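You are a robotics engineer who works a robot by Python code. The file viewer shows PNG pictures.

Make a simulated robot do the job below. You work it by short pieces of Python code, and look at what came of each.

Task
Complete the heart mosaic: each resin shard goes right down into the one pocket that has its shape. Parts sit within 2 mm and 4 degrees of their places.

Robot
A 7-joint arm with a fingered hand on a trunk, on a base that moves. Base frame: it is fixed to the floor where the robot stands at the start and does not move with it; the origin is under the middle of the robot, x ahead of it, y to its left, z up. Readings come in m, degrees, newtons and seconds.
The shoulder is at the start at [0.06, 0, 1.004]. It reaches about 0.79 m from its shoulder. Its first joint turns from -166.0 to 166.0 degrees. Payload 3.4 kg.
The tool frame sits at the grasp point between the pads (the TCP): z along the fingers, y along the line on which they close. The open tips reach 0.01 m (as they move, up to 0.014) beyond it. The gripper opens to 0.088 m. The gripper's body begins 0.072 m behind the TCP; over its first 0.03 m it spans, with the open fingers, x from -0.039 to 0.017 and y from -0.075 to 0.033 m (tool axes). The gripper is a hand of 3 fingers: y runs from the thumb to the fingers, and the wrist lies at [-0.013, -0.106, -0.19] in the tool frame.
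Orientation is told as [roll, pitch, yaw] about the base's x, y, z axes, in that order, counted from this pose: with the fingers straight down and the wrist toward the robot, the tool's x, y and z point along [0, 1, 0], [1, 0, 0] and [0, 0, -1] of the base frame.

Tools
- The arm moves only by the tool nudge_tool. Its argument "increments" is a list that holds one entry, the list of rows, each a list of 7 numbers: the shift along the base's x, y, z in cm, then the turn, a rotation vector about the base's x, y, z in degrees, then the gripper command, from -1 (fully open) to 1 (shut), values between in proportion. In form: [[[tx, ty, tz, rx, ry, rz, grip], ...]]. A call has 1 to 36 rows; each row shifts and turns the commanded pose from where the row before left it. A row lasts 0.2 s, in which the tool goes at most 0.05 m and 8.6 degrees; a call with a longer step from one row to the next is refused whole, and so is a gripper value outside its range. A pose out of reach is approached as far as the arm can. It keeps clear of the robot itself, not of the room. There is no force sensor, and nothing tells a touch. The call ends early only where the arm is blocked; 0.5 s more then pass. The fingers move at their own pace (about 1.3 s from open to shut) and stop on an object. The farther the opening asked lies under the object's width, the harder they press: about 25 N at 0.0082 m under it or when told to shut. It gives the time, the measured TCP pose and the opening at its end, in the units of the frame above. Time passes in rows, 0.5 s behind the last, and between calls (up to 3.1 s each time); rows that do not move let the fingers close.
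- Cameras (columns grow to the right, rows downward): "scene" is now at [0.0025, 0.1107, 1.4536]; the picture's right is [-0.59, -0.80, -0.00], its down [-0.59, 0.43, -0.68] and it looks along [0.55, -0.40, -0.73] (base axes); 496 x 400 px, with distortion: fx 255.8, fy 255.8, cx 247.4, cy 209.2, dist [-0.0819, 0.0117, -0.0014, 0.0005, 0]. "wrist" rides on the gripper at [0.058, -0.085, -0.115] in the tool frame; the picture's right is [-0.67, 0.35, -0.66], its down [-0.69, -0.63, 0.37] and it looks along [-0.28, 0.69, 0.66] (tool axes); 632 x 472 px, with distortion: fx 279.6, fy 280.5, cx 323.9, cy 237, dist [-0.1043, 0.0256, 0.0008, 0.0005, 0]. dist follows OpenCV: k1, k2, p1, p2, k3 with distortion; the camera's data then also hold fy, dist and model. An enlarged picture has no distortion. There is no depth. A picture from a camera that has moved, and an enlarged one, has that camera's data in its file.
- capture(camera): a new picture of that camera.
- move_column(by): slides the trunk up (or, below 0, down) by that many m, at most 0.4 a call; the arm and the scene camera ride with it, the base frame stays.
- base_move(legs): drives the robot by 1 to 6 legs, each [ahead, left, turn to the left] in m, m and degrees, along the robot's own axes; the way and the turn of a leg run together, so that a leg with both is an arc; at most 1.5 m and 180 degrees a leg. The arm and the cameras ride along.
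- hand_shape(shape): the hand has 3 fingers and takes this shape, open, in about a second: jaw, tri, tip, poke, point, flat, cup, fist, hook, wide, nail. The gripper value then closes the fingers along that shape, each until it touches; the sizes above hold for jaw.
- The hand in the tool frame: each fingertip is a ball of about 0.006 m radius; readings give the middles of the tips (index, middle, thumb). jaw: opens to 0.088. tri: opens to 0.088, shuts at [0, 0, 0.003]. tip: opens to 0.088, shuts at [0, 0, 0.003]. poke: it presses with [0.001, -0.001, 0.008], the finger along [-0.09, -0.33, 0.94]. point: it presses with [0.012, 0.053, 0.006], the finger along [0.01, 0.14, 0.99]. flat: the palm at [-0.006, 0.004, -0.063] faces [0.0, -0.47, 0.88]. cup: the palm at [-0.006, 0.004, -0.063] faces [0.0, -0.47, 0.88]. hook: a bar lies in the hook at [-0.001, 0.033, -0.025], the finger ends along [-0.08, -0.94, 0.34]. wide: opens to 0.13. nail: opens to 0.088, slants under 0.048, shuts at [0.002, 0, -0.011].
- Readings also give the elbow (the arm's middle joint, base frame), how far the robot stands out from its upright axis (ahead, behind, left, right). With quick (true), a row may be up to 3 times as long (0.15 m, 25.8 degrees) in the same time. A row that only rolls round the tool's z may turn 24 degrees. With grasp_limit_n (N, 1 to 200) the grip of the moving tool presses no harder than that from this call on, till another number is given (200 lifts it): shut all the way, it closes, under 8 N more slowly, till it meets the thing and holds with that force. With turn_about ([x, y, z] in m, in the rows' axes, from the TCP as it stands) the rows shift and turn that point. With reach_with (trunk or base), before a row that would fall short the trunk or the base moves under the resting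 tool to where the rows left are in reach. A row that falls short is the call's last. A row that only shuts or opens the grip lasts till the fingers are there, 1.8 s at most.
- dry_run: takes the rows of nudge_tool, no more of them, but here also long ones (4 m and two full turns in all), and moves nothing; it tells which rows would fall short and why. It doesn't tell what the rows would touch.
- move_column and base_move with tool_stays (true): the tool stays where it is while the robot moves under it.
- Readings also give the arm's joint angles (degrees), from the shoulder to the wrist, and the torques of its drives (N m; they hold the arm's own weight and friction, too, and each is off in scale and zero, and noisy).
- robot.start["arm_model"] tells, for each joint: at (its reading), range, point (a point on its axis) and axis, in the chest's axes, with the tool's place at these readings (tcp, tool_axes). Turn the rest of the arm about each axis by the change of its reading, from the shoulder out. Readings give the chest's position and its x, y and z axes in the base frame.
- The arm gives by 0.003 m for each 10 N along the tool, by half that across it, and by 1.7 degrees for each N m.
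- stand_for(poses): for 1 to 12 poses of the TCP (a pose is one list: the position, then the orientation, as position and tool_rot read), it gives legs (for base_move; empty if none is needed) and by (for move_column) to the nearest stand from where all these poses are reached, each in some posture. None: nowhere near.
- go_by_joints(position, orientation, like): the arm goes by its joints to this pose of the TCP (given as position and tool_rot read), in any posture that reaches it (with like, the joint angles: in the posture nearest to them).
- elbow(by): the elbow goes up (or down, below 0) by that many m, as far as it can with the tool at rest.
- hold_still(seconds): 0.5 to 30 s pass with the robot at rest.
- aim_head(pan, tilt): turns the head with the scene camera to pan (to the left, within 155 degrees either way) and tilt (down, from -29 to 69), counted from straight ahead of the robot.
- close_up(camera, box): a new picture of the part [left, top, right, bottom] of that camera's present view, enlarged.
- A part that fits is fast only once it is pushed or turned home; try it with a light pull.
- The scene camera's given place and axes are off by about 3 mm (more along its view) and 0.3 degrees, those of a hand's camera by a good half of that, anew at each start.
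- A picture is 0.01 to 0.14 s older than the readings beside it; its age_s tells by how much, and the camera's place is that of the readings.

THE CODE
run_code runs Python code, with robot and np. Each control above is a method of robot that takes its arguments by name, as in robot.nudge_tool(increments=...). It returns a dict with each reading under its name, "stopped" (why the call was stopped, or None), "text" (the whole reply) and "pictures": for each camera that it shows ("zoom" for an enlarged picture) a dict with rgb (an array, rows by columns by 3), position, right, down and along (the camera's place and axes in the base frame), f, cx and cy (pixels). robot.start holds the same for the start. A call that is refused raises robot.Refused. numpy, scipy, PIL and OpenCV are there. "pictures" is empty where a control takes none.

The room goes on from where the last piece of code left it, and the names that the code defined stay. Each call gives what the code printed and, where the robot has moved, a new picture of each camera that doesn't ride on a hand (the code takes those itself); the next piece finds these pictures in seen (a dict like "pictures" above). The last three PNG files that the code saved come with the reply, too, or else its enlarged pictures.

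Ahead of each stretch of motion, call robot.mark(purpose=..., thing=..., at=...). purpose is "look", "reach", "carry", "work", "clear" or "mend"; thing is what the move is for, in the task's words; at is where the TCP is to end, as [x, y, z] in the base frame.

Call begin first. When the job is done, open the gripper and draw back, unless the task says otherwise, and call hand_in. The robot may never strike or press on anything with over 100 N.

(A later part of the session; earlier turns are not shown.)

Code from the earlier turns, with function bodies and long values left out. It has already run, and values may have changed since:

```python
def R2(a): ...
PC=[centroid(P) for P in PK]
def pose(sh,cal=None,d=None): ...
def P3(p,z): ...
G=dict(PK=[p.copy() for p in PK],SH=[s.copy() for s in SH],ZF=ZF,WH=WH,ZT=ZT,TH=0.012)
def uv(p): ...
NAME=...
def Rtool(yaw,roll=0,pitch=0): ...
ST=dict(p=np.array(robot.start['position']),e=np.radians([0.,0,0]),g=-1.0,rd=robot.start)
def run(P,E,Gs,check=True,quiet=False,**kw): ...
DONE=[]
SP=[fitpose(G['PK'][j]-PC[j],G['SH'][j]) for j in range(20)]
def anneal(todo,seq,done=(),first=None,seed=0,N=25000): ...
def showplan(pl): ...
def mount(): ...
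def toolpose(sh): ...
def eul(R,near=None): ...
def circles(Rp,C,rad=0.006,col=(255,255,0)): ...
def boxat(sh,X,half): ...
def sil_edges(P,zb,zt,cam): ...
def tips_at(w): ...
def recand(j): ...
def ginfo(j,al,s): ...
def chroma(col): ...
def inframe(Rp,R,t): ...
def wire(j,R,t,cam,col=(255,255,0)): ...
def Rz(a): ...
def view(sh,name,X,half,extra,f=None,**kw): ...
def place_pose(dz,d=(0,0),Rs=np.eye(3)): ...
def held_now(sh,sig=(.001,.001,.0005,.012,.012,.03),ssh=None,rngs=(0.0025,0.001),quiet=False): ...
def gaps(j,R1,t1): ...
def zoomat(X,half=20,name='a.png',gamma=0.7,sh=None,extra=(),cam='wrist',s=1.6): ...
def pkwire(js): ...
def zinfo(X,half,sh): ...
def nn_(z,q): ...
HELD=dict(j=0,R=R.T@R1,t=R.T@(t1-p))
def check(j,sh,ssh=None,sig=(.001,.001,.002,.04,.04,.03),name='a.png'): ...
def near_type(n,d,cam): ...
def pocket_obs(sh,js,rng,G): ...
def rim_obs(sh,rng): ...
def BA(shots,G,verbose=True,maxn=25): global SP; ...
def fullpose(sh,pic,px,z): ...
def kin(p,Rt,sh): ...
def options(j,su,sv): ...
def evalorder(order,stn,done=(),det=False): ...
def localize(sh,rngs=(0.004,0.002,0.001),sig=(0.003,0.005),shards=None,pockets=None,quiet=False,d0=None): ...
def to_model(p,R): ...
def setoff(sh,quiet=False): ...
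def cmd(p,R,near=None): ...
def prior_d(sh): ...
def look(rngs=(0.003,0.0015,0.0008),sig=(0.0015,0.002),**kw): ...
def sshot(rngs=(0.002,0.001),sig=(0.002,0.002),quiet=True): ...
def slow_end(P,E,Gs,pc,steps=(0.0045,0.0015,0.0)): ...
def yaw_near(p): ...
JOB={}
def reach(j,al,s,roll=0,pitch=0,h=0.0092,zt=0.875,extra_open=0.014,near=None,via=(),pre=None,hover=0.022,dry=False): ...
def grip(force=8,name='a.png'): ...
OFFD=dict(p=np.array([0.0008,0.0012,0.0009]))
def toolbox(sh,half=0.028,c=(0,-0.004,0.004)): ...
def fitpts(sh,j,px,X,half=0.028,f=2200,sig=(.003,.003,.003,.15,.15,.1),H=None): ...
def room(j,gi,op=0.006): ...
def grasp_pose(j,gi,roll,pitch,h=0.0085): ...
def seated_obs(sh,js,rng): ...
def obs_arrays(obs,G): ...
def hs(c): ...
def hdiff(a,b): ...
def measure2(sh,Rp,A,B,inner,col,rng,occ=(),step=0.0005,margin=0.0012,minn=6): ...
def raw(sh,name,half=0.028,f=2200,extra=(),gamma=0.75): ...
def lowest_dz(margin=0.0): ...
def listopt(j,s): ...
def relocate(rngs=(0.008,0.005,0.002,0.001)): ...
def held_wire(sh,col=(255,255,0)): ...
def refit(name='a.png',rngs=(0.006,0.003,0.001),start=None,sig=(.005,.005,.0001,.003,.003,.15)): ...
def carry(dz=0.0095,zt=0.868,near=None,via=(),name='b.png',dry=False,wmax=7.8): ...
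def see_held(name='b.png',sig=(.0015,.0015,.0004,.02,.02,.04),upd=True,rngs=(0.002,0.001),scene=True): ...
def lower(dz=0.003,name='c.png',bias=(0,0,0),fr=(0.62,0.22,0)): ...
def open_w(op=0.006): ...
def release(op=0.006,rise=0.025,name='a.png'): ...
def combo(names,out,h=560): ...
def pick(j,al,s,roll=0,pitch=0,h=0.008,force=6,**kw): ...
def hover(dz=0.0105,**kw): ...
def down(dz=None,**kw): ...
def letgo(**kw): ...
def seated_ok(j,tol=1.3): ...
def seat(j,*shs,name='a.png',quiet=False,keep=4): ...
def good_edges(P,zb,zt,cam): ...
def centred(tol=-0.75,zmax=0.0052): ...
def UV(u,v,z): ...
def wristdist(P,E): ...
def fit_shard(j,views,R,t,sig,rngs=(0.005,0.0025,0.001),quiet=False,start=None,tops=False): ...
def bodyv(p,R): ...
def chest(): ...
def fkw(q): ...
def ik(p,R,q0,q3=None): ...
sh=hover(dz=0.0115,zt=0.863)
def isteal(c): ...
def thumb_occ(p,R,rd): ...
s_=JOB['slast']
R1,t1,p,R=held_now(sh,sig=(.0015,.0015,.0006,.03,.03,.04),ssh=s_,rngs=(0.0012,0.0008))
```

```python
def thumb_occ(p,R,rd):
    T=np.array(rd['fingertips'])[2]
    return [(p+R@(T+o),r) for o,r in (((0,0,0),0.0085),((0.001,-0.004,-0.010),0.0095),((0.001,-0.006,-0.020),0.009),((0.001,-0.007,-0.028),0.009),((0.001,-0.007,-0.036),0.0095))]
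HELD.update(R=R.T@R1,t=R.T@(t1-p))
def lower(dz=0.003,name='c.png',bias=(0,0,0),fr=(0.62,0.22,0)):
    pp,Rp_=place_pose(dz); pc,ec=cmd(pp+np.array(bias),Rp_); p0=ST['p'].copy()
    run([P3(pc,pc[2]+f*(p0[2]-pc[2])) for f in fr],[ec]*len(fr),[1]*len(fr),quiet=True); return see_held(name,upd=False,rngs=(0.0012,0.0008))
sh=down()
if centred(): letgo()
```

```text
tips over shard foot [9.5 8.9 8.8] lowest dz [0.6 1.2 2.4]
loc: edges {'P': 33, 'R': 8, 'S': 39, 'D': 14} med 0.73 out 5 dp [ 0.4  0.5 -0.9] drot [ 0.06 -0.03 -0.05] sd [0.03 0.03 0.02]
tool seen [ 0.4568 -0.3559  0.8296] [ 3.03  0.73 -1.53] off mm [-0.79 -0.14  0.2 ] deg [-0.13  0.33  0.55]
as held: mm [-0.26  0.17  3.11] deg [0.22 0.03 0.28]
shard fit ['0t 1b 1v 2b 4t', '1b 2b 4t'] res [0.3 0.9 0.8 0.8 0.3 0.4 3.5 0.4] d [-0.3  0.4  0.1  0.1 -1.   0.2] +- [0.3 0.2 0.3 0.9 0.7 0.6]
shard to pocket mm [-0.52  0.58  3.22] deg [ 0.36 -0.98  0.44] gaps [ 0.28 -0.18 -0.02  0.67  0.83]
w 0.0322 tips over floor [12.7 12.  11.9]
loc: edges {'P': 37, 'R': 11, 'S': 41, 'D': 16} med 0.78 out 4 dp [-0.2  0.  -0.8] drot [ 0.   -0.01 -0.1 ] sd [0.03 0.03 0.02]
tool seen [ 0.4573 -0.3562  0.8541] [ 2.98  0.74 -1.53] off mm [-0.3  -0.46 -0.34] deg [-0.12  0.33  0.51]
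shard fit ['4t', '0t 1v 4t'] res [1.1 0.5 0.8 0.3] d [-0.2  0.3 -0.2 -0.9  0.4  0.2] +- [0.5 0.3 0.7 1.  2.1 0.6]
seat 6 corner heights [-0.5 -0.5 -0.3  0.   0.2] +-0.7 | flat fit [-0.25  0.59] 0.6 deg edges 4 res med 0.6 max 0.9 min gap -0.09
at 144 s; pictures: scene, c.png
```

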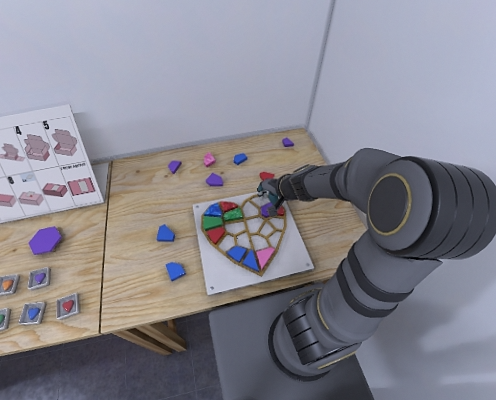

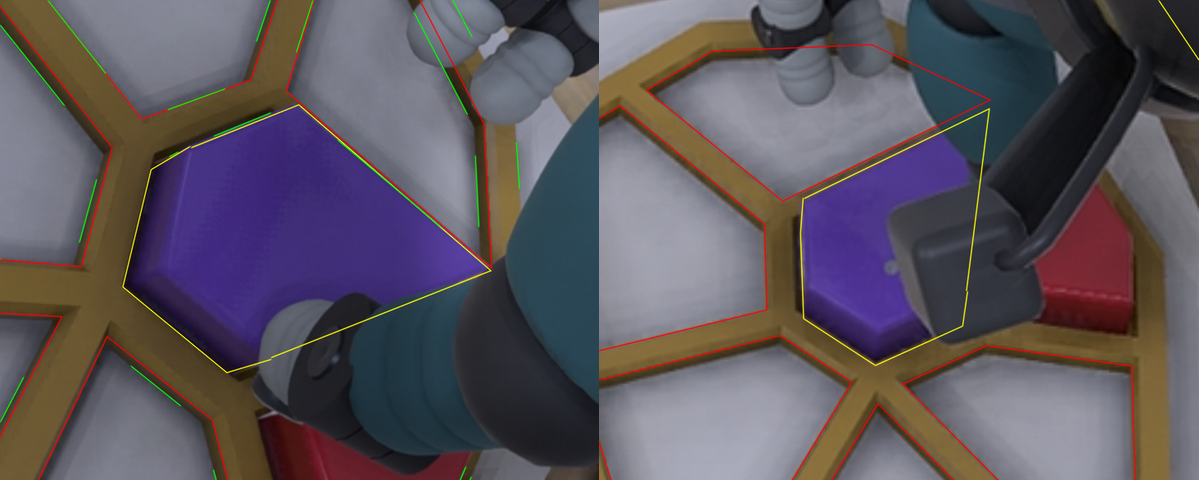

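```python
STN={'B2':(0.155,-0.2185)}; OPT={k:[options(j,*v) if j not in DONE else {} for j in range(20)] for k,v in STN.items()}
todo=[j for j in range(20) if j not in DONE]
pls=sorted((anneal(todo,('B2',),DONE,seed=s,N=8000) for s in range(4)),key=lambda p:p[0]); showplan(pls[0])
for j in todo: listopt(j,'B2')
for al,s in ((81,0.0),(81,0.002),(78,0.0),(84,0.0),(81,-0.002)):
    gi=ginfo(12,al,s); print(al,s,gi['angs'],gi['e'],gi['w'].round(4)); room(12,gi)
```

```text
total 112.2
14 B2 cost 10.7 ((15,), (11,)) viol 0 i31 place 75 pick 41 s-2 a2 w32 roll -14 pitch -4
12 B2 cost 9.0 ((), (13,)) viol 0 i16 place 81 pick -65 s0 a21 w36 roll 0 pitch 0
11 B2 cost 5.7 ((8,), ()) viol 0 i119 place 122 pick -74 s-2 a9 w49 roll 8 pitch 0
8 B2 cost 16.6 ((9,), (10,)) viol 1 i129 place -99 pick 16 s0 a11 w53 roll -14 pitch 0
13 B2 cost 12.9 ((17,), (10,)) viol 0 i57 place 27 pick -92 s-4 a11 w30 roll 28 pitch 0
17 B2 cost 10.7 ((15,), ()) viol 0 i152 place -117 pick -114 s-6 a20 w25 roll 0 pitch 0
2 B2 cost 5.4 ((3,), ()) viol 0 i152 place -72 pick 17 s-6 a13 w45 roll -8 pitch 0
10 B2 cost 10.7 ((15,), (3,)) viol 0 i133 place -23 pick 49 s2 a13 w50 roll -20 pitch 0
15 B2 cost 14.0 ((17,), (14,)) viol 2 i62 place 77 pick 91 s0 a5 w37 roll 0 pitch 0
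3 B2 cost 16.5 ((6,), (5,)) viol 2 i35 place 72 pick -64 s8 a8 w44 roll 0 pitch 0
2 B2 [(((3,), ()), 5.4, 'al-72 s-6 a13 e4 r-8 p0'), (((), (6,)), 14.5, 'al-162 s-8 a13 e4 r14 p0'), (((6,), ()), 16.3, 'al-12 s4 a16 e5 r-28 p0')]
3 B2 [(((6,), (5,)), 4.5, 'al72 s8 a8 e6 r0 p0'), (((2,), (5,)), 5.8, 'al93 s0 a15 e7 r0 p0'), (((6,), ()), 8.5, 'al45 s-8 a18 e5 r0 p0'), (((), (6,)), 13.3, 'al-131 s4 a15 e2 r-8 p0'), (((6,), (1, 5)), 13.7, 'al54 s4 a23 e2 r0 p0')]
8 B2 [(((9,), (10,)), 6.6, 'al-99 s0 a11 e5 r-14 p0'), (((4,), (10,)), 9.5, 'al-113 s8 a11 e3 r-8 p0'), (((5,), (14,)), 13.0, 'al173 s6 a9 e5 r0 p0'), (((5,), (11,)), 17.3, 'al144 s-8 a20 e2 r0 p0'), (((5,), (11, 14)), 19.3, 'al155 s0 a26 e4 r0 p0')]
10 B2 [(((15,), (3,)), 10.7, 'al-23 s2 a13 e6 r-20 p0'), (((8,), (13,)), 11.0, 'al-122 s0 a22 e10 r0 p0'), (((13,), (3,)), 11.1, 'al11 s-2 a22 e5 r8 p0'), (((13,), (8,)), 11.2, 'al57 s4 a22 e4 r0 p0'), (((6,), (8,)), 15.3, 'al96 s-4 a18 e4 r-8 p0')]
11 B2 [(((8,), ()), 5.7, 'al122 s-2 a9 e5 r8 p0'), (((9,), (16,)), 10.8, 'al-158 s-2 a10 e5 r0 p0'), (((9,), (14,)), 19.0, 'al-126 s12 a22 e3 r-8 p0'), (((), (14,)), 19.6, 'al-86 s-4 a20 e5 r-28 p0'), (((14,), ()), 20.7, 'al99 s9 a26 e5 r20 p0')]
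12 B2 [(((), (13,)), 9.0, 'al81 s0 a21 e5 r0 p0'), (((7,), (13,)), 13.8, 'al122 s-6 a21 e6 r0 p0'), (((13,), ()), 20.8, 'al-99 s-4 a21 e4 r-20 p0'), (((17,), (6, 7)), 27.4, 'al-12 s6 a25 e5 r28 p0')]
13 B2 [(((17,), (10,)), 12.9, 'al27 s-4 a11 e7 r28 p0'), (((12,), (15,)), 19.0, 'al111 s6 a13 e3 r-20 p-4')]
14 B2 [(((15,), (11,)), 10.7, 'al75 s-2 a2 e5 r-14 p-4'), (((10, 15), (11,)), 17.7, 'al86 s-8 a14 e4 r-20 p-4'), (((10,), (11,)), 26.4, 'al96 s-10 a23 e5 r-28 p0')]
15 B2 [(((17,), (14,)), 2.0, 'al77 s0 a5 e7 r0 p0'), (((17,), (14, 18)), 3.7, 'al84 s6 a6 e8 r0 p0'), (((14,), (17,)), 6.0, 'al-99 s-4 a3 e5 r0 p0'), (((14, 18), (17,)), 8.6, 'al-90 s-8 a12 e5 r-8 p0'), (((13,), (14,)), 13.7, 'al102 s-6 a24 e5 r0 p0')]
17 B2 [(((), (13,)), 7.3, 'al29 s-4 a14 e6 r8 p0'), (((13,), ()), 10.7, 'al-149 s0 a14 e7 r0 p0'), (((15,), ()), 10.7, 'al-117 s-6 a20 e6 r0 p0'), (((), (15,)), 16.8, 'al66 s12 a23 e4 r0 p0')]
81 0.0 [-21.  20.  20.] [ 5.9 16.3  6.8] 0.0367
tip centres to seated shards ['15.4(7)', '30.3(6)', '16.3(6)'] | to things on the table ['43', '85', '77']
81 0.002 [-21.  20.  20.] [ 8.  14.2  8.9] 0.0352
tip centres to seated shards ['17.4(7)', '32.3(6)', '18.3(6)'] | to things on the table ['45', '86', '78']
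78 0.0 [-18.  23.  23.] [ 7.3 17.4  5.3] 0.0369
tip centres to seated shards ['16.7(7)', '28.9(6)', '14.9(6)'] | to things on the table ['44', '84', '76']
84 0.0 [-24.  17.  17.] [ 4.4 15.2  8.2] 0.0368
tip centres to seated shards ['14.0(7)', '31.7(6)', '17.6(6)'] | to things on the table ['41', '86', '78']
81 -0.002 [-21.  20.  20.] [ 3.8 18.4  4.7] 0.0383
tip centres to seated shards ['13.4(7)', '28.3(6)', '14.3(6)'] | to things on the table ['40', '84', '76']
at 144 s; pictures: none, as the robot has not moved
```

```python
OFFD['p']=np.array([-0.0002,0.0003,0.0005])
pick(12,80.5,0.0)
```

```text
tip centres to seated shards ['15.6(7)', '30.0(6)', '16.1(6)'] | to things on the table ['43', '85', '77']
grasp 12 w 36.8 [-21.  21.  21.] [ 6.1 16.5  6.6] skew -5.3
yaw 2 -> -66
loc: edges {'P': 0, 'R': 0, 'S': 26, 'D': 0} med 0.85 out 0 dp [ 1.  -1.3  0.1] drot [ 0.04  0.04 -0.  ] sd [0.15 0.12 0.05]
tool seen [ 0.589  -0.4296  0.8342] [-65.82  -0.13   0.32] off mm [ 0.03  0.83 -0.65] deg [0.24 0.25 0.3 ]
q [-21.5, 38.2, -27.5, 94.3, -25.7, 31.7, 75.8] trunk [-0.476, 0.114]
shard fit ['0t 1b 1v 2b 3t 4t 5t'] res [1.8 0.3 0.8 0.6 1.1 0.5 0.6] d [-0.   0.1 -0.  -0.   0.  -0.5] +- [0.1 0.1 0.1 0.1 0.1 0.3]
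loc: edges {'P': 0, 'R': 0, 'S': 18, 'D': 0} med 0.56 out 0 dp [ 0.4  0.4 -1.7] drot [-0.01  0.01  0.1 ] sd [0.22 0.15 0.05]
tool seen [ 0.5886 -0.43    0.8133] [-65.85   0.18  -0.12] off mm [-0.13  1.01 -0.72] deg [0.2  0.04 0.56]
w 0.0315 miss mm [-0.2  0.2 -0.1] tip heights [7.2 8.2 8. ] [[0.0051, 0.0149, 0.0041], [-0.0094, 0.0225, 0.0031], [-0.0005, -0.0282, 0.0032]]
shard fit ['0t 1b 1v 2b 5t'] res [1.8 0.3 1.  0.4 1.4] d [ 0.9 -2.6 -0.  -0.  -0.  -0.6] +- [0.1 0.1 0.1 0.2 0.2 0.4]
grasp centre in tool [-1.3 -5.3  2.3]
elbow [0.301, -0.2317, 1.1814]
at 150 s; pictures: scene, a.png
```

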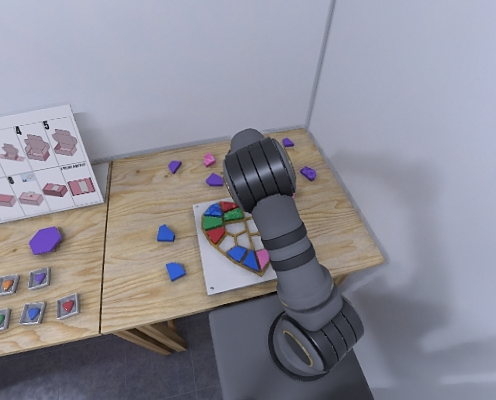

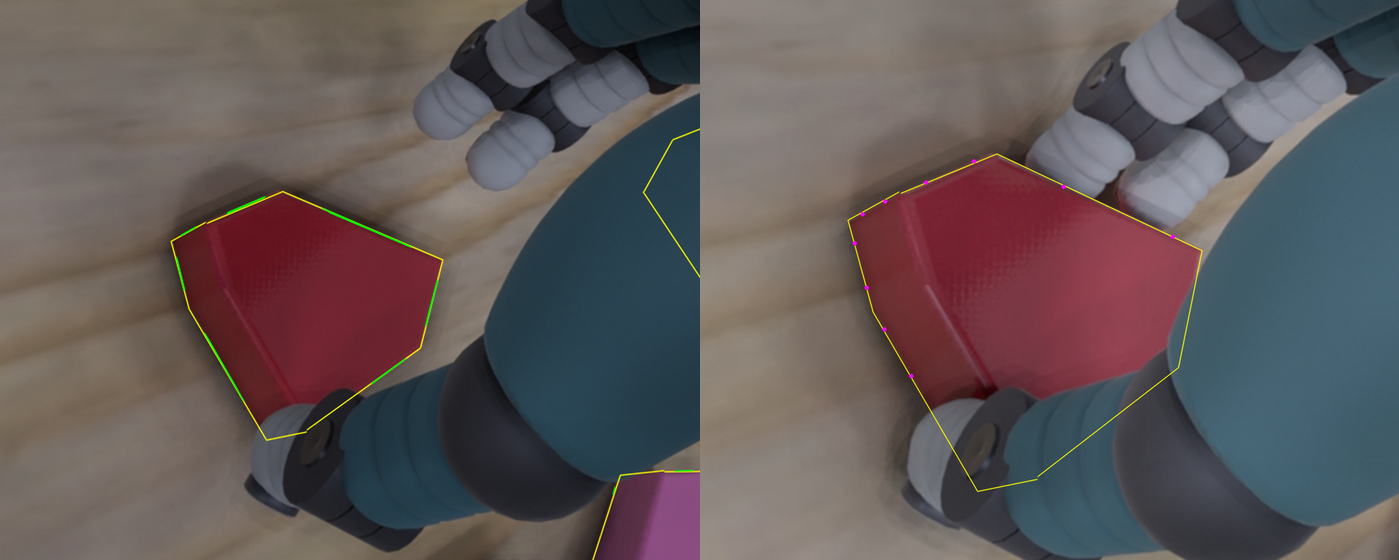

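```python
OFFD['p']=np.array([-0.0005,0.0,0.001])
sh=hover(dz=0.0115)
```

```text
yaw -66 -> 81 26 rows
q [82.2, 50.1, 71.4, 114.1, -13.6, 60.0, -99.4] elbow [0.1216, -0.4574, 1.1636] trunk [-0.476, 0.114]
loc: edges {'P': 31, 'R': 9, 'S': 22, 'D': 12} med 0.73 out 1 dp [-0.1  0.2 -1. ] drot [ 0.01 -0.04  0.09] sd [0.05 0.05 0.04]
tool seen [ 0.4062 -0.3587  0.8369] [81.48  0.03 -0.  ] off mm [-0.63  0.73  0.17] deg [-0.18 -0.14  0.11]
as held: mm [-0.1   0.7  10.68] deg [-0.18 -0.14  0.11]
shard fit ['0t 1b 2b 5t', '0b 2t 5b'] res [0.8 0.6 0.4 0.7 0.9 2.3 0.2] d [ 2.3  0.4 -0.2 -1.7  0.4  1.8] +- [0.3 0.2 0.2 1.1 1.2 0.6]
shard to pocket mm [ 2.18  1.09 10.44] deg [-1.92  0.28  1.94] gaps [ 1.71  2.38  2.3  -1.03 -1.61 -0.83]
w 0.0275 tips over floor [18.6 18.7 18.9]
at 155 s; pictures: scene, a.png
```

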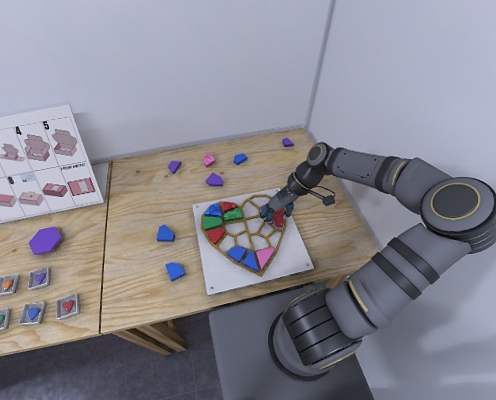

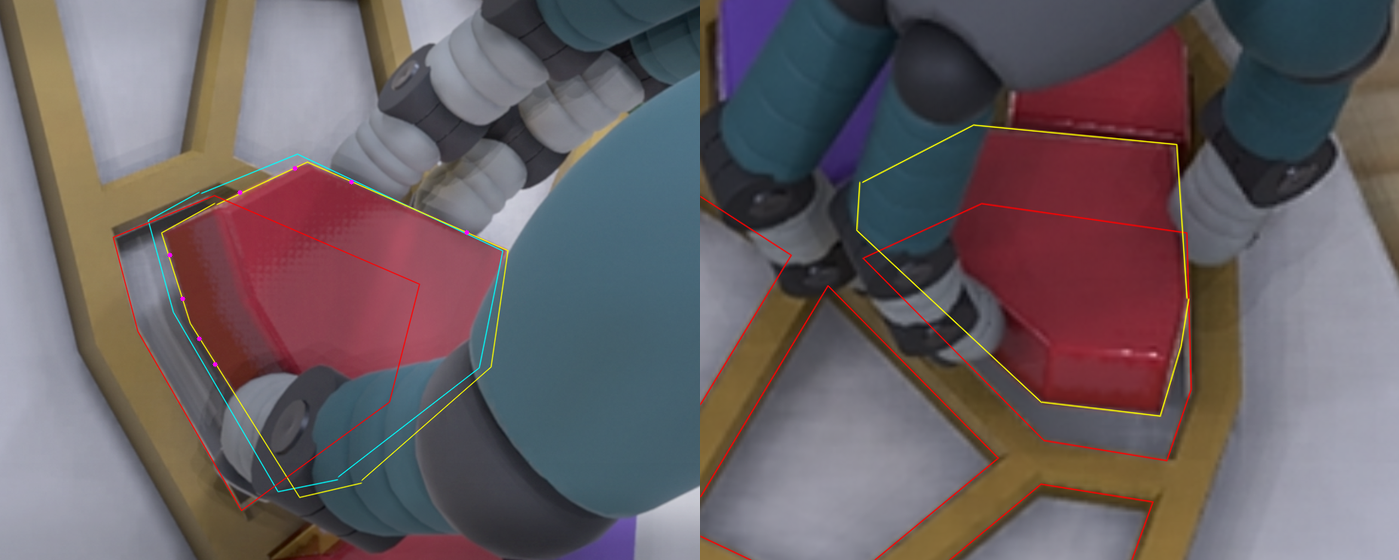

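```python
sh=down(fr=(0.85,0.45,0.1,0))
if centred(): letgo()
```

```text
tips over shard foot [8.7 9.  7.7] lowest dz [1.4 1.1 3.4]
loc: edges {'P': 30, 'R': 8, 'S': 21, 'D': 13} med 0.8 out 4 dp [ 0.  -0.3 -0.2] drot [ 0.03  0.06 -0.03] sd [0.05 0.05 0.04]
tool seen [ 0.4032 -0.3598  0.83  ] [79.76  0.14 -1.81] off mm [-1.5  1.   0.1] deg [-0.3  -0.06  0.34]
as held: mm [-0.87  0.25  3.38] deg [-0.12  0.08  0.23]
shard fit ['0t 1b 1v 2b 5t', '0b 2t 5b'] res [0.5 0.7 1.  0.8 0.3 0.1 0.5 0.3] d [ 0.3  0.  -0.2 -0.3 -0.8  0.7] +- [0.2 0.1 0.2 0.8 0.8 0.4]
shard to pocket mm [-0.61  0.28  3.2 ] deg [-0.47 -0.72  0.98] gaps [-0.02  0.07  0.36  0.99  1.21 -0.19]
w 0.0278 tips over floor [12.1 12.3 11.1]
loc: edges {'P': 34, 'R': 9, 'S': 25, 'D': 13} med 0.68 out 0 dp [-0.2  0.9 -0.8] drot [-0.07 -0.13 -0.06] sd [0.05 0.05 0.04]
tool seen [ 0.403  -0.3599  0.8545] [79.81  0.14 -1.74] off mm [-1.72  0.98 -0.43] deg [-0.36 -0.04  0.39]
shard fit ['2t 4t', '0t 1v 4t 5t'] res [0.6 0.5 1.  0.7 0.6 0.3] d [ 0.5  0.5  0.1 -0.7 -1.2 -0.2] +- [0.1 0.2 0.3 1.4 0.8 0.3]
seat 12 corner heights [-0.4 -0.5 -0.2  0.4  0.5  0.3] +-0.3 | flat fit [0.4  0.65] -0.3 deg edges 6 res med 0.7 max 1.8 min gap -0.01
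at 158 s; pictures: scene, c.png
```

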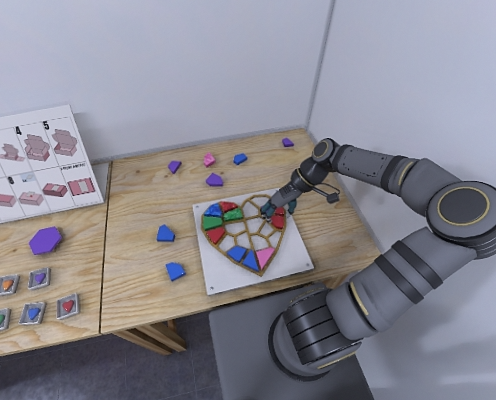

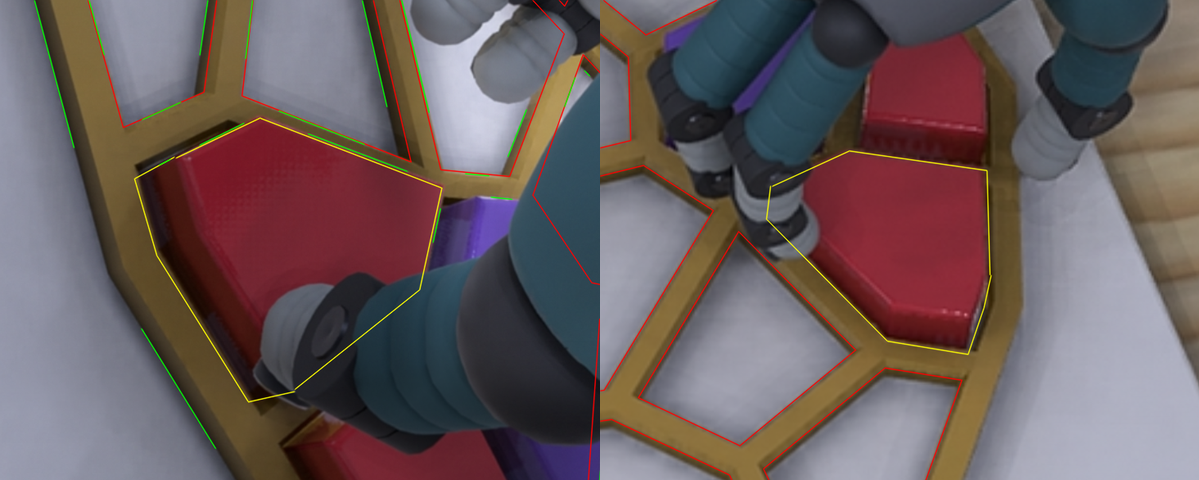

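```python
for al,s in ((288,-0.006),(290,-0.007),(292,-0.008),(294,-0.008),(286,-0.005),(288,-0.007)):
    gi=ginfo(2,al,s); print(al,s,gi['angs'],gi['e'],gi['w'].round(4),[(ro,wristdist(*[[x] for x in (lambda p,R:(p,eul(R,0)))(*grasp_pose(2,gi,ro,0,0.008))]).round(3)) for ro in (0,-4,-8)]); room(2,gi,0.004)
gi=ginfo(2,289,-0.0065); print(bodyv(*grasp_pose(2,gi,-6,0,0.008)))
reach(2,289,-0.0065,roll=-6,h=0.008,dry=True)
```

```text
288 -0.006 [-1. 14. 14.] [6.8 4.7 8.9] 0.046 [(0, array([0.562])), (-4, array([0.557])), (-8, array([0.551]))]
tip centres to seated shards ['15.1(6)', '31.9(6)', '20.1(7)'] | to things on the table ['48', '83', '96']
290 -0.007 [-3. 12. 12.] [4.8 4.7 9. ] 0.0459 [(0, array([0.565])), (-4, array([0.559])), (-8, array([0.553]))]
tip centres to seated shards ['13.2(6)', '31.9(6)', '20.2(7)'] | to things on the table ['50', '83', '96']
292 -0.008 [-5. 10. 10.] [2.8 4.7 9.1] 0.046 [(0, array([0.567])), (-4, array([0.561])), (-8, array([0.554]))]
tip centres to seated shards ['11.2(6)', '31.9(6)', '20.3(7)'] | to things on the table ['52', '83', '95']
294 -0.008 [-7.  8.  8.] [ 1.8  3.7 10.2] 0.0459 [(0, array([0.569])), (-4, array([0.562])), (-8, array([0.555]))]
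tip centres to seated shards ['10.3(6)', '32.8(6)', '21.1(6)'] | to things on the table ['53', '81', '94']
286 -0.005 [ 1. 16. 16.] [8.7 4.7 8.8] 0.046 [(0, array([0.56])), (-4, array([0.555])), (-8, array([0.55]))]
tip centres to seated shards ['17.0(6)', '31.9(6)', '19.9(7)'] | to things on the table ['46', '84', '97']
288 -0.007 [-1. 14. 14.] [5.8 5.7 7.9] 0.0462 [(0, array([0.563])), (-4, array([0.557])), (-8, array([0.552]))]
tip centres to seated shards ['14.1(6)', '31.0(6)', '19.1(7)'] | to things on the table ['49', '84', '97']
{'wrist': [0.707, -0.174], 'cam': [0.694, -0.11], 'knuckle': [0.839, -0.111], 'palm': [0.759, -0.153], 'thumb': [0.766, -0.145]}
grasp 2 w 45.9 [-2. 13. 13.] [5.8 4.7 9. ] skew -3.2
yaw 79 -> 18
every row is in reach
fingertips at the last pose, as now bent (base frame): [[0.784, -0.274, 0.83], [0.789, -0.288, 0.832], [0.732, -0.297, 0.831]]
at 158 s; pictures: scene
```

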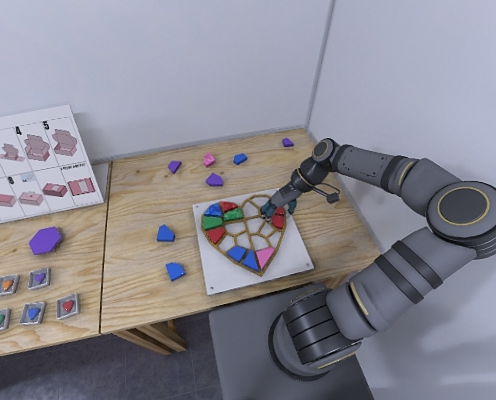

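```python
OFFD['p']=np.array([0.0,0.0005,0.0002])
pick(2,289,-0.007,roll=-5)
```

```text
tip centres to seated shards ['13.6(6)', '31.4(6)', '19.6(7)'] | to things on the table ['49', '84', '96']
grasp 2 w 46.1 [-2. 13. 13.] [5.3 5.2 8.4] skew -3.2
yaw 79 -> 18
loc: edges {'P': 0, 'R': 0, 'S': 20, 'D': 0} med 0.84 out 0 dp [-0.4 -1.4 -1.2] drot [ 0.05 -0.13 -0.11] sd [0.24 0.13 0.09]
tool seen [ 0.7599 -0.2884  0.8338] [18.47 -5.05  0.3 ] off mm [ 0.1  1.7 -1.2] deg [-0.14  0.27  0.37]
q [5.3, 67.5, 27.7, 41.4, -16.0, 39.4, -25.1] trunk [-0.476, 0.114]
shard fit ['0t 1t 2t 4b'] res [1.2 0.3 1.4 0.8] d [-0.   0.   0.  -0.   0.  -0.2] +- [0.1 0.1 0.1 0.1 0.1 0.2]
loc: edges {'P': 0, 'R': 0, 'S': 12, 'D': 0} med 0.85 out 0 dp [ 0.5 -0.9 -0.5] drot [ 0.01 -0.09 -0.08] sd [0.22 0.17 0.08]
tool seen [ 0.7591 -0.2898  0.8138] [17.94 -5.04  0.41] off mm [-0.6   1.46 -0.51] deg [-0.3   0.64  0.22]
w 0.042 miss mm [-0.7 -0.2  0.7] tip heights [ 8.9 10.2  8.8] [[0.0054, 0.0222, 0.0023], [-0.0103, 0.0242, 0.0024], [-0.0003, -0.0324, 0.0033]]
shard fit ['0t 1t 2t 4b'] res [1.3 0.4 1.4 0.9] d [-0.8  2.   0.1 -0.   0.  -2.9] +- [0.1 0.1 0.1 0.2 0.2 0.2]
grasp centre in tool [-0.2 -4.9  2.8]
elbow [0.353, -0.3106, 1.07]
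at 164 s; pictures: scene, a.png
```

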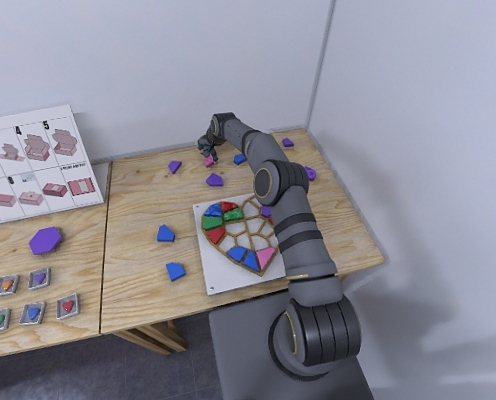

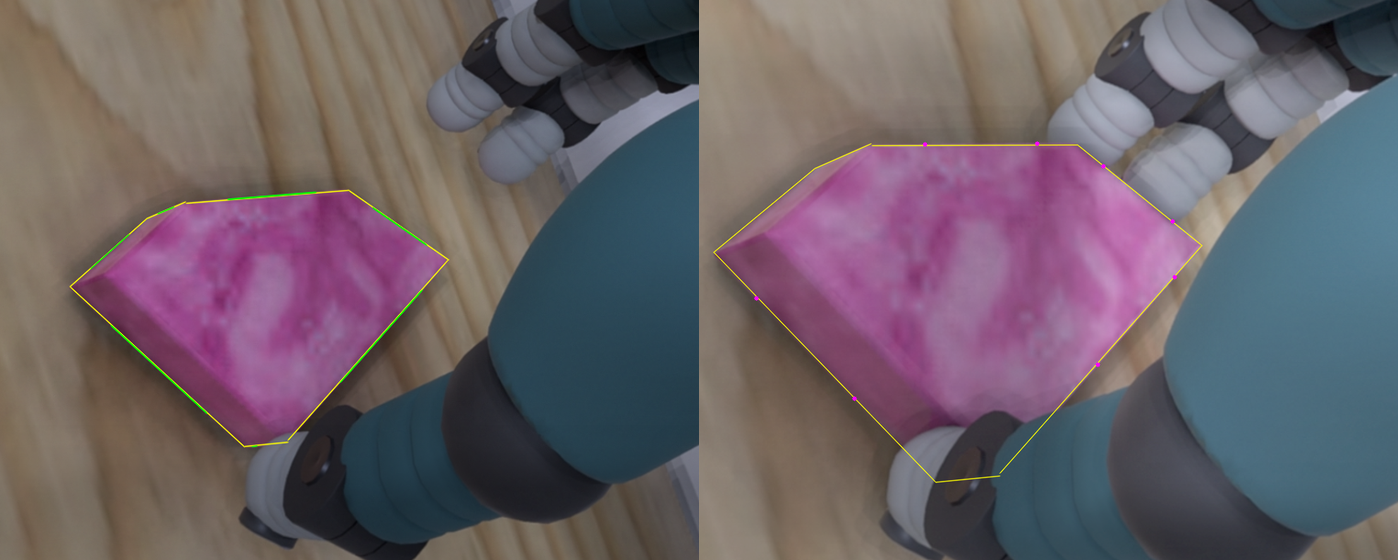

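```python
OFFD['p']=np.array([-0.0005,0.0005,0.0002])
sh=hover(dz=0.012)
```

```text
yaw 18 -> -68 18 rows
q [-38.2, 23.4, -32.9, 117.2, -38.7, 36.7, 93.0] elbow [0.2305, -0.2054, 1.2313] trunk [-0.476, 0.114]
loc: edges {'P': 11, 'R': 6, 'S': 18, 'D': 11} med 0.94 out 5 dp [-0.8 -0.8 -0.6] drot [-0.02  0.1  -0.15] sd [0.06 0.05 0.04]
tool seen [ 0.4963 -0.3684  0.8382] [-67.84  -5.28   0.7 ] off mm [ 0.06  0.67 -0.37] deg [0.14 0.39 0.46]
as held: mm [ 0.41  0.23 11.42] deg [0.14 0.39 0.46]
shard fit ['0t 1t 2t 4b', ''] res [0.9 0.5 1.5 0.5] d [ 0.6  0.6  0.4  0.7  1.3 -0.9] +- [0.2 0.4 0.5 0.8 1.2 0.3]
shard to pocket mm [ 0.97  0.83 11.85] deg [ 0.84  1.66 -0.45] gaps [ 1.37  0.84 -0.09 -0.68  0.01]
w 0.04 tips over floor [19.6 20.2 21.3]
at 168 s; pictures: scene, a.png
```

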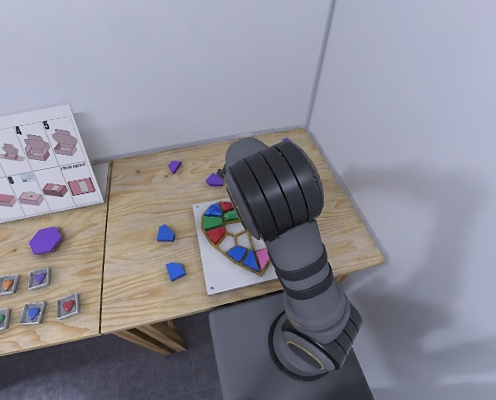

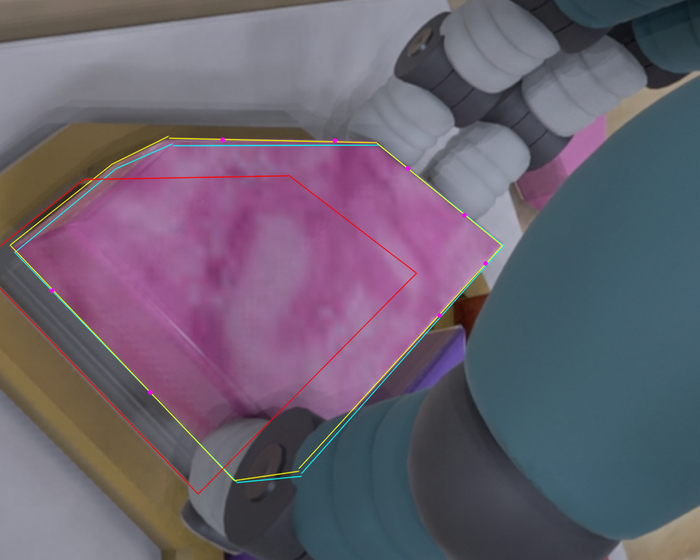

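```python
sh=down()
if centred(): letgo(op=0.005)
for al,s in ((27,-0.004),(27,-0.002),(24,0.0),(30,-0.004),(33,-0.004)):
    gi=ginfo(13,al,s); print(al,s,gi['angs'],gi['e'],gi['w'].round(4),[(ro,pi,wristdist(*[[x] for x in (lambda p,R:(p,eul(R,0)))(*grasp_pose(13,gi,ro,pi,0.008))]).round(3)[0].item()) for ro,pi in ((20,0),(24,0),(28,0),(32,0),(24,-4))]); room(13,gi,0.004)
print(bodyv(*grasp_pose(13,gi,28,0,0.008)))
```

```text
tips over shard foot [8.3 8.8 8.7] lowest dz [1.8 1.4 2.5]
loc: edges {'P': 11, 'R': 5, 'S': 16, 'D': 11} med 0.9 out 4 dp [-0.3 -1.3 -0.5] drot [-0.02  0.05 -0.03] sd [0.06 0.05 0.04]
tool seen [ 0.4941 -0.3687  0.8298] [-67.37  -3.99  -0.75] off mm [-0.94  1.1   0.14] deg [0.13 0.3  0.48]
as held: mm [-0.98  0.42  3.51] deg [-0.01 -0.09  0.02]
shard fit ['0t 1t 2t 4b', ''] res [1.  0.5 1.4 0.7] d [ 0.7  0.7  0.2 -0.5  0.4 -0.9] +- [0.2 0.3 0.3 0.6 0.9 0.3]
shard to pocket mm [-0.32  1.13  3.76] deg [-0.52  0.29 -0.93] gaps [-0.17  1.8   1.05  0.34 -0.77]
w 0.0399 tips over floor [11.9 12.3 12.1]
NOT centred -0.7731977410736501
27 -0.004 [-11.   8.   8.] [ 7.7 21.8  8.4] 0.0302 [(20, 0, 0.574), (24, 0, 0.562), (28, 0, 0.552), (32, 0, 0.542), (24, -4, 0.558)]
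tip centres to seated shards ['16.0(12)', '31.3(12)', '18.4(12)'] | to things on the table ['141', '148', '135']
27 -0.002 [-11.   8.   8.] [ 9.7 19.8 10.4] 0.0295 [(20, 0, 0.575), (24, 0, 0.564), (28, 0, 0.554), (32, 0, 0.544), (24, -4, 0.56)]
tip centres to seated shards ['18.0(12)', '33.2(12)', '20.2(12)'] | to things on the table ['142', '150', '137']
24 0.0 [-8. 11. 11.] [12.9 18.8 11.3] 0.029 [(20, 0, 0.581), (24, 0, 0.57), (28, 0, 0.559), (32, 0, 0.549), (24, -4, 0.566)]
tip centres to seated shards ['21.2(12)', '34.1(12)', '21.1(12)'] | to things on the table ['146', '150', '137']
30 -0.004 [-14.   5.   5.] [ 6.5 20.8  9.5] 0.0303 [(20, 0, 0.57), (24, 0, 0.559), (28, 0, 0.549), (32, 0, 0.539), (24, -4, 0.555)]
tip centres to seated shards ['14.9(12)', '32.3(12)', '19.4(12)'] | to things on the table ['139', '149', '136']
33 -0.004 [-17.   2.   2.] [ 5.2 19.8 10.5] 0.0304 [(20, 0, 0.567), (24, 0, 0.557), (28, 0, 0.547), (32, 0, 0.537), (24, -4, 0.551)]
tip centres to seated shards ['13.6(12)', '33.2(12)', '20.3(12)'] | to things on the table ['137', '151', '138']
{'wrist': [0.684, -0.357], 'cam': [0.784, -0.351], 'knuckle': [0.784, -0.481], 'palm': [0.731, -0.402], 'thumb': [0.785, -0.397]}
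at 170 s; pictures: scene, b.png
```

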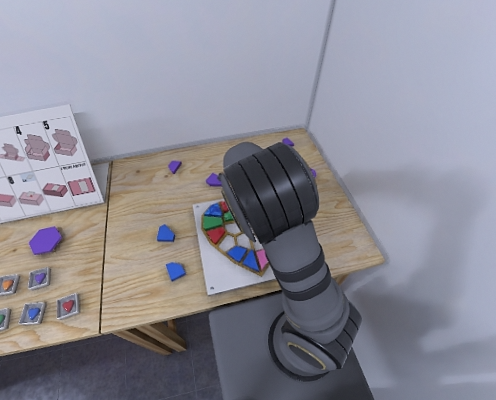

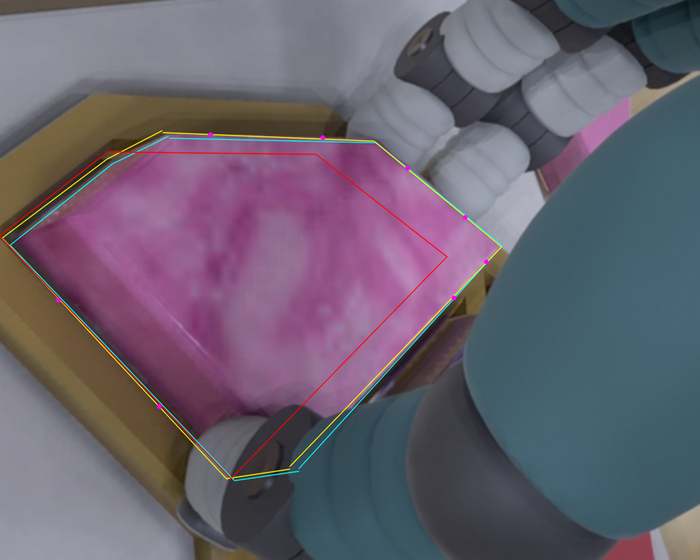

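```python
letgo(op=0.005)
```

```text
loc: edges {'P': 11, 'R': 5, 'S': 22, 'D': 11} med 1.13 out 2 dp [-0.7 -0.4 -0.3] drot [-0.1   0.1   0.04] sd [0.06 0.06 0.04]
tool seen [ 0.4934 -0.3692  0.8544] [-67.33  -4.03  -0.79] off mm [-1.65  0.57 -0.32] deg [0.08 0.32 0.52]
shard fit ['', '0t 0v 1t 2t'] res [0.3 0.4 0.5 1.2] d [-0.3  0.6  0.9  0.4 -0.  -0.1] +- [0.2 0.4 0.4 0.8 1.4 0.3]
seat 2 corner heights [1.  0.6 0.8 1.  1.1] +-0.4 | flat fit [-0.48 -0.2 ] -0.2 deg edges 4 res med 0.8 max 2.1 min gap 0.02
at 172 s; pictures: scene, c.png
```

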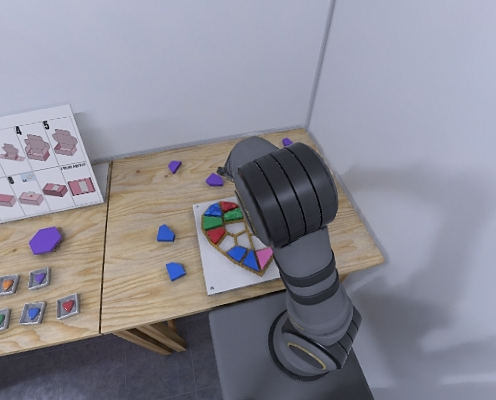

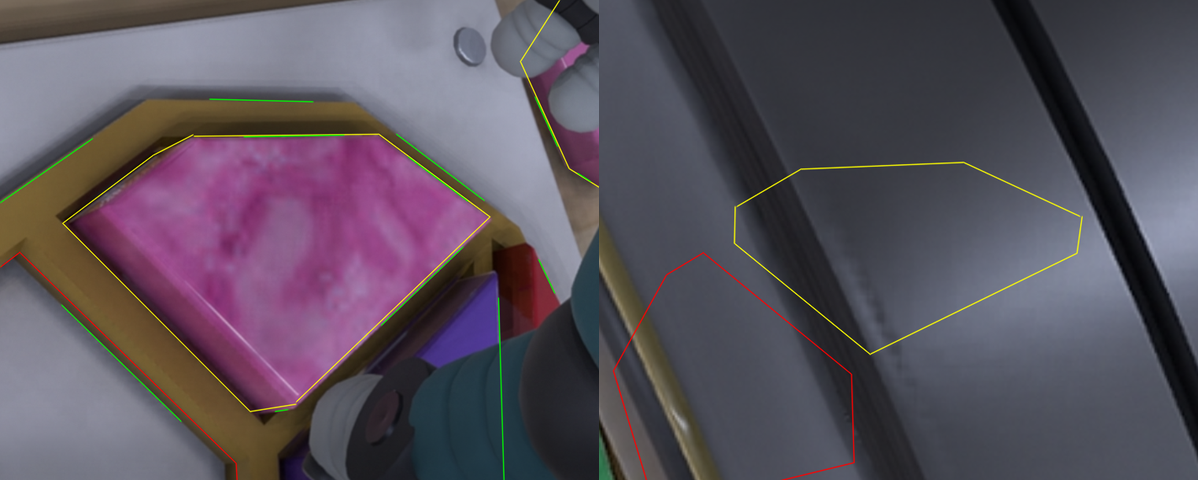

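```python
HMIN=[0.0062]
def grasp_pose(j,gi,roll,pitch,h=0.0085):
    R=Rtool(gi['al']+SP[j][2],np.radians(roll),np.radians(pitch)); T=(tips_at(gi['w'])+[0,-0.0028,0])@R.T
    c=R2(SP[j][2])@gi['c']+SP[j][:2]; mid=(T[2]+(9*T[0]+5*T[1])/14)/2
    hz=T[:,2]-np.array([0,0,0.001]); z=G['ZT']+max(h-(hz.max()+hz.min())/2,HMIN[0]-hz.min())
    return np.array([*(c-mid[:2]),z]),R
HMIN[0]=0.0054
gi=ginfo(13,29,-0.003); pg,Rg=grasp_pose(13,gi,23,-3,0.0078); print(gi['angs'],gi['e'],wristdist([pg,pg+[0,0,0.06]],[eul(Rg,0)]*2),((pg+tips_at(gi['w'])@Rg.T)[:,2]-G['ZT']).round(4),bodyv(pg,Rg))
OFFD['p']=np.array([-0.0003,0.0005,-0.0008])
reach(13,29,-0.003,roll=23,pitch=-3,h=0.0078,dry=True)
```

```text
[-13.   6.   6.] [ 7.9 20.2 10.1] [0.56113696 0.56162338] [0.0113 0.0055 0.0076] {'wrist': [0.703, -0.337], 'cam': [0.8, -0.341], 'knuckle': [0.786, -0.475], 'palm': [0.742, -0.39], 'thumb': [0.791, -0.394]}
grasp 13 w 29.9 [-13.   6.   6.] [ 7.9 20.2 10.1] skew -1.4
yaw -68 -> -90
every row is in reach
fingertips at the last pose, as now bent (base frame): [[0.712, -0.62, 0.837], [0.699, -0.621, 0.831], [0.706, -0.552, 0.832]]
at 172 s; pictures: scene
```

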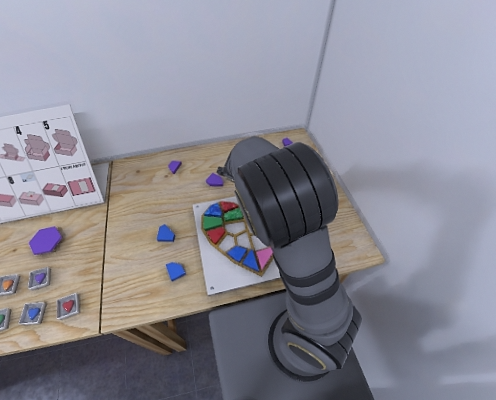

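```python
import inspect
from PIL import Image
r=robot.capture(camera='scene'); Image.fromarray(r['pictures']['scene']['rgb']).resize((992,800)).save('a.png')
reach(13,29,-0.003,roll=23,pitch=-3,h=0.0078,dry=True)
```

```text
grasp 13 w 29.9 [-13.   6.   6.] [ 7.9 20.2 10.1] skew -1.4
yaw -68 -> -90
every row is in reach
fingertips at the last pose, as now bent (base frame): [[0.712, -0.62, 0.837], [0.699, -0.621, 0.831], [0.706, -0.552, 0.832]]
at 172 s; pictures: scene, a.png
```

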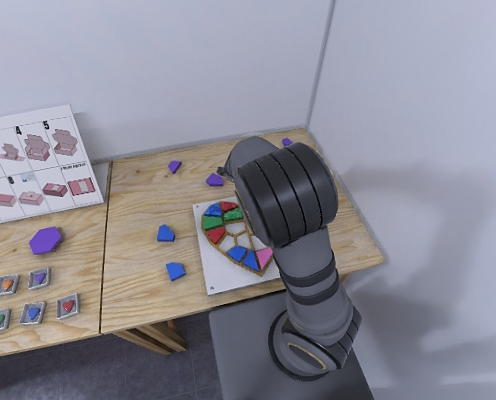

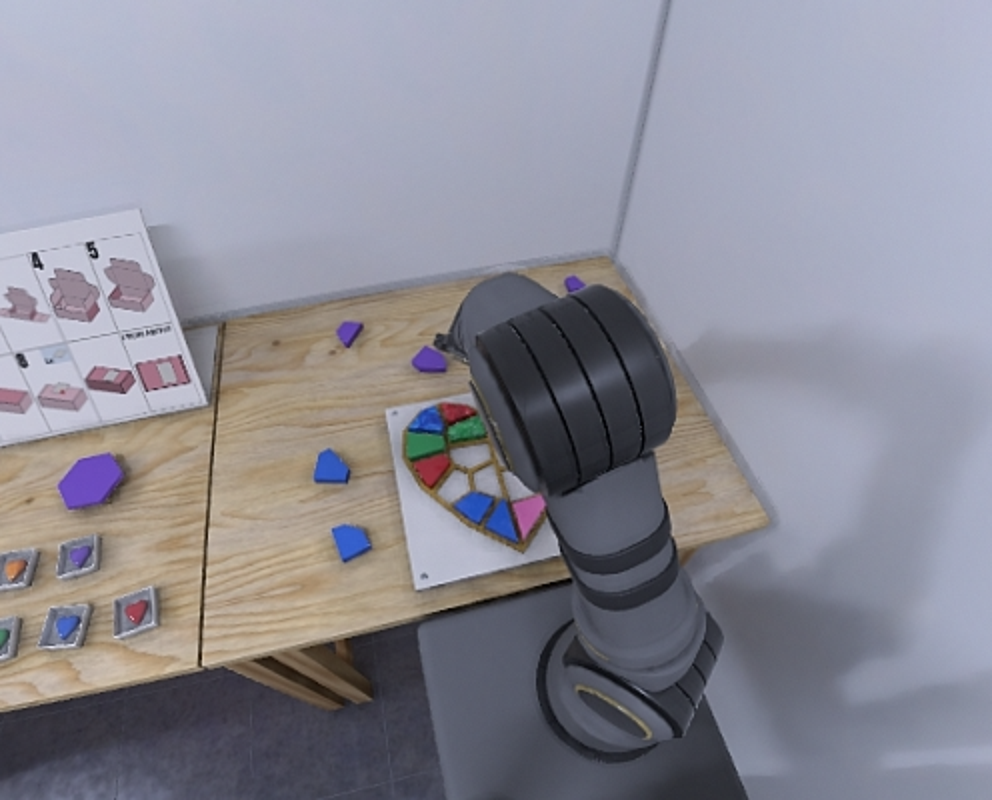

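```python
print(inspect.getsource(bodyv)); gi=ginfo(13,29,-0.003); pg,Rg=grasp_pose(13,gi,23,-3,0.0078); print(uv(pg),bodyv(pg,Rg)); room(13,gi)
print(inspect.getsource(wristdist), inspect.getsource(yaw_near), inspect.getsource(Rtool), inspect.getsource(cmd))
for j in [13,14,11,8,17,10,15,3]: print(j,NAME[j],uv(P3(SP[j][:2],0)).round(3),np.degrees(SP[j][2]).round(0),'pocket',uv(P3(PC[j],0)).round(3))
```

```text
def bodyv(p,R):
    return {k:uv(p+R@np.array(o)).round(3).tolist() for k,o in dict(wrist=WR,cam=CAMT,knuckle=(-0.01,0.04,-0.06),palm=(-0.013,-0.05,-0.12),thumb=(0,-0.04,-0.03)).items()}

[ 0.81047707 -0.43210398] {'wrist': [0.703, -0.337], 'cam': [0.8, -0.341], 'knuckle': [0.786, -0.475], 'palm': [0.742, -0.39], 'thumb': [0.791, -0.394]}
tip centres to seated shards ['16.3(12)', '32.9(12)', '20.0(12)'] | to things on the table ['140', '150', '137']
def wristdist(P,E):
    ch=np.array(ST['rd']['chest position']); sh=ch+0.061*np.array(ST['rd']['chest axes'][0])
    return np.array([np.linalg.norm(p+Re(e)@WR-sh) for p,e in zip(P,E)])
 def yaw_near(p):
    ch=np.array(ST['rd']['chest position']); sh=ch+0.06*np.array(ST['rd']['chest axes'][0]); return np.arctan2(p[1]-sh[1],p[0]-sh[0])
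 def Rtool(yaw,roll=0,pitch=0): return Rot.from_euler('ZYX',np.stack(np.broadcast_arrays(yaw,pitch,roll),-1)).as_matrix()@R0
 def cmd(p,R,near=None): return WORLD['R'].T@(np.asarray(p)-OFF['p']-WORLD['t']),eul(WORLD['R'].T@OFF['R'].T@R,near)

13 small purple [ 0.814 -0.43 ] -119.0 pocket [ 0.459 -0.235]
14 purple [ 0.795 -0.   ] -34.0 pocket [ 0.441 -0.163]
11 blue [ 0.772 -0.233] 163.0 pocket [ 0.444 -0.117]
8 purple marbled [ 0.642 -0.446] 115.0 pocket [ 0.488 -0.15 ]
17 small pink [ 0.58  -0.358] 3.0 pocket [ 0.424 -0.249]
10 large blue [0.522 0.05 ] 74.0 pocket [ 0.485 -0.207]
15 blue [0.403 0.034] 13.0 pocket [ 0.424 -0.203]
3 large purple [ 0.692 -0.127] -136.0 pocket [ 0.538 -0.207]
at 172 s; pictures: none, as the robot has not moved
```

```python
pick(13,29,-0.003,roll=23,pitch=-3,h=0.0078); HMIN[0]=0.0062
```

```text
tip centres to seated shards ['16.3(12)', '32.9(12)', '20.0(12)'] | to things on the table ['140', '150', '137']
grasp 13 w 29.9 [-13.   6.   6.] [ 7.9 20.2 10.1] skew -1.4
yaw -68 -> -90
loc: edges {'P': 0, 'R': 0, 'S': 6, 'D': 0} med 0.33 out 0 dp [ 0.1 -2.5 -1.9] drot [-0.02 -0.01 -0.02] sd [0.36 0.33 0.42]
tool seen [ 0.7052 -0.5887  0.8358] [-89.82  22.77  -2.81] off mm [-0.12  0.48 -0.18] deg [0.19 0.23 0.33]
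q [3.1, 70.9, -24.2, 38.4, -13.1, 40.0, 87.8] trunk [-0.476, 0.114]
shard fit ['0t 1b 1v 3t'] res [0.4 0.1 0.5 0.2] d [ 0.   0.1 -0.  -0.  -0.   0.1] +- [0.1 0.1 0.1 0.1 0.1 0.4]
NOT gripping
elbow [0.3487, -0.328, 1.0618]
at 175 s; pictures: scene, a.png
```

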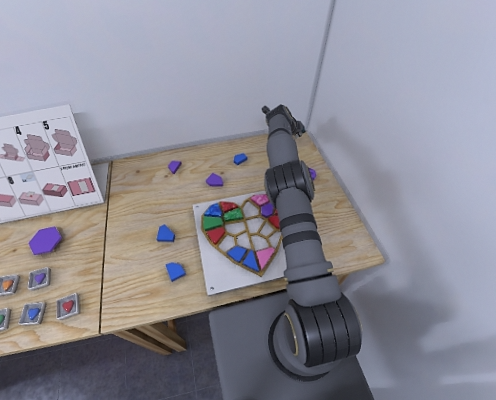

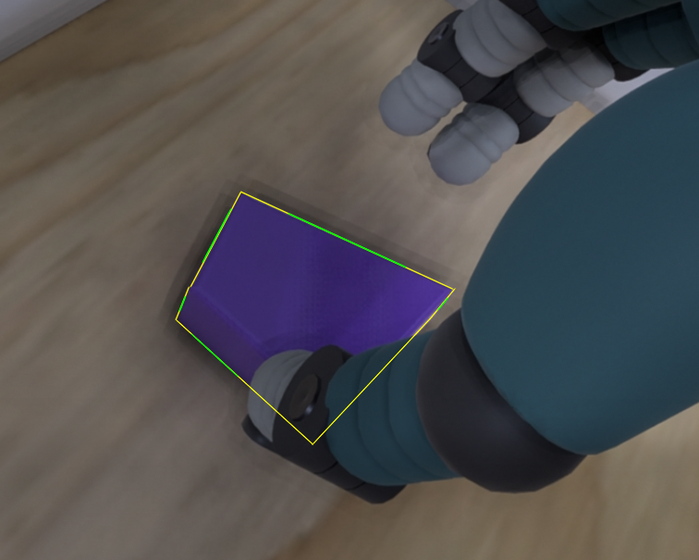

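```python
HMIN[0]=0.0054; grip(6,'a.png'); HMIN[0]=0.0062
```

```text
few edges
tool seen [ 0.7035 -0.5868  0.8133] [-89.8   23.15  -3.03] off mm [-1.6   2.4   0.02] deg [0.17 0.08 0.71]
w 0.024 miss mm [-1.5  1.9  0.2] tip heights [12.3  5.2  7.6] [[0.0057, 0.0165, 0.0023], [-0.0089, 0.0167, 0.0038], [-0.0001, -0.0222, 0.0027]]
shard fit ['0t 1b 1v 3t'] res [0.3 0.6 0.4 0.6] d [-0.7 -2.2  0.   0.  -0.  -0.5] +- [0.1 0.1 0.1 0.2 0.2 0.4]
grasp centre in tool [ 0.1 -2.8  2.3]
at 177 s; pictures: scene, a.png
```

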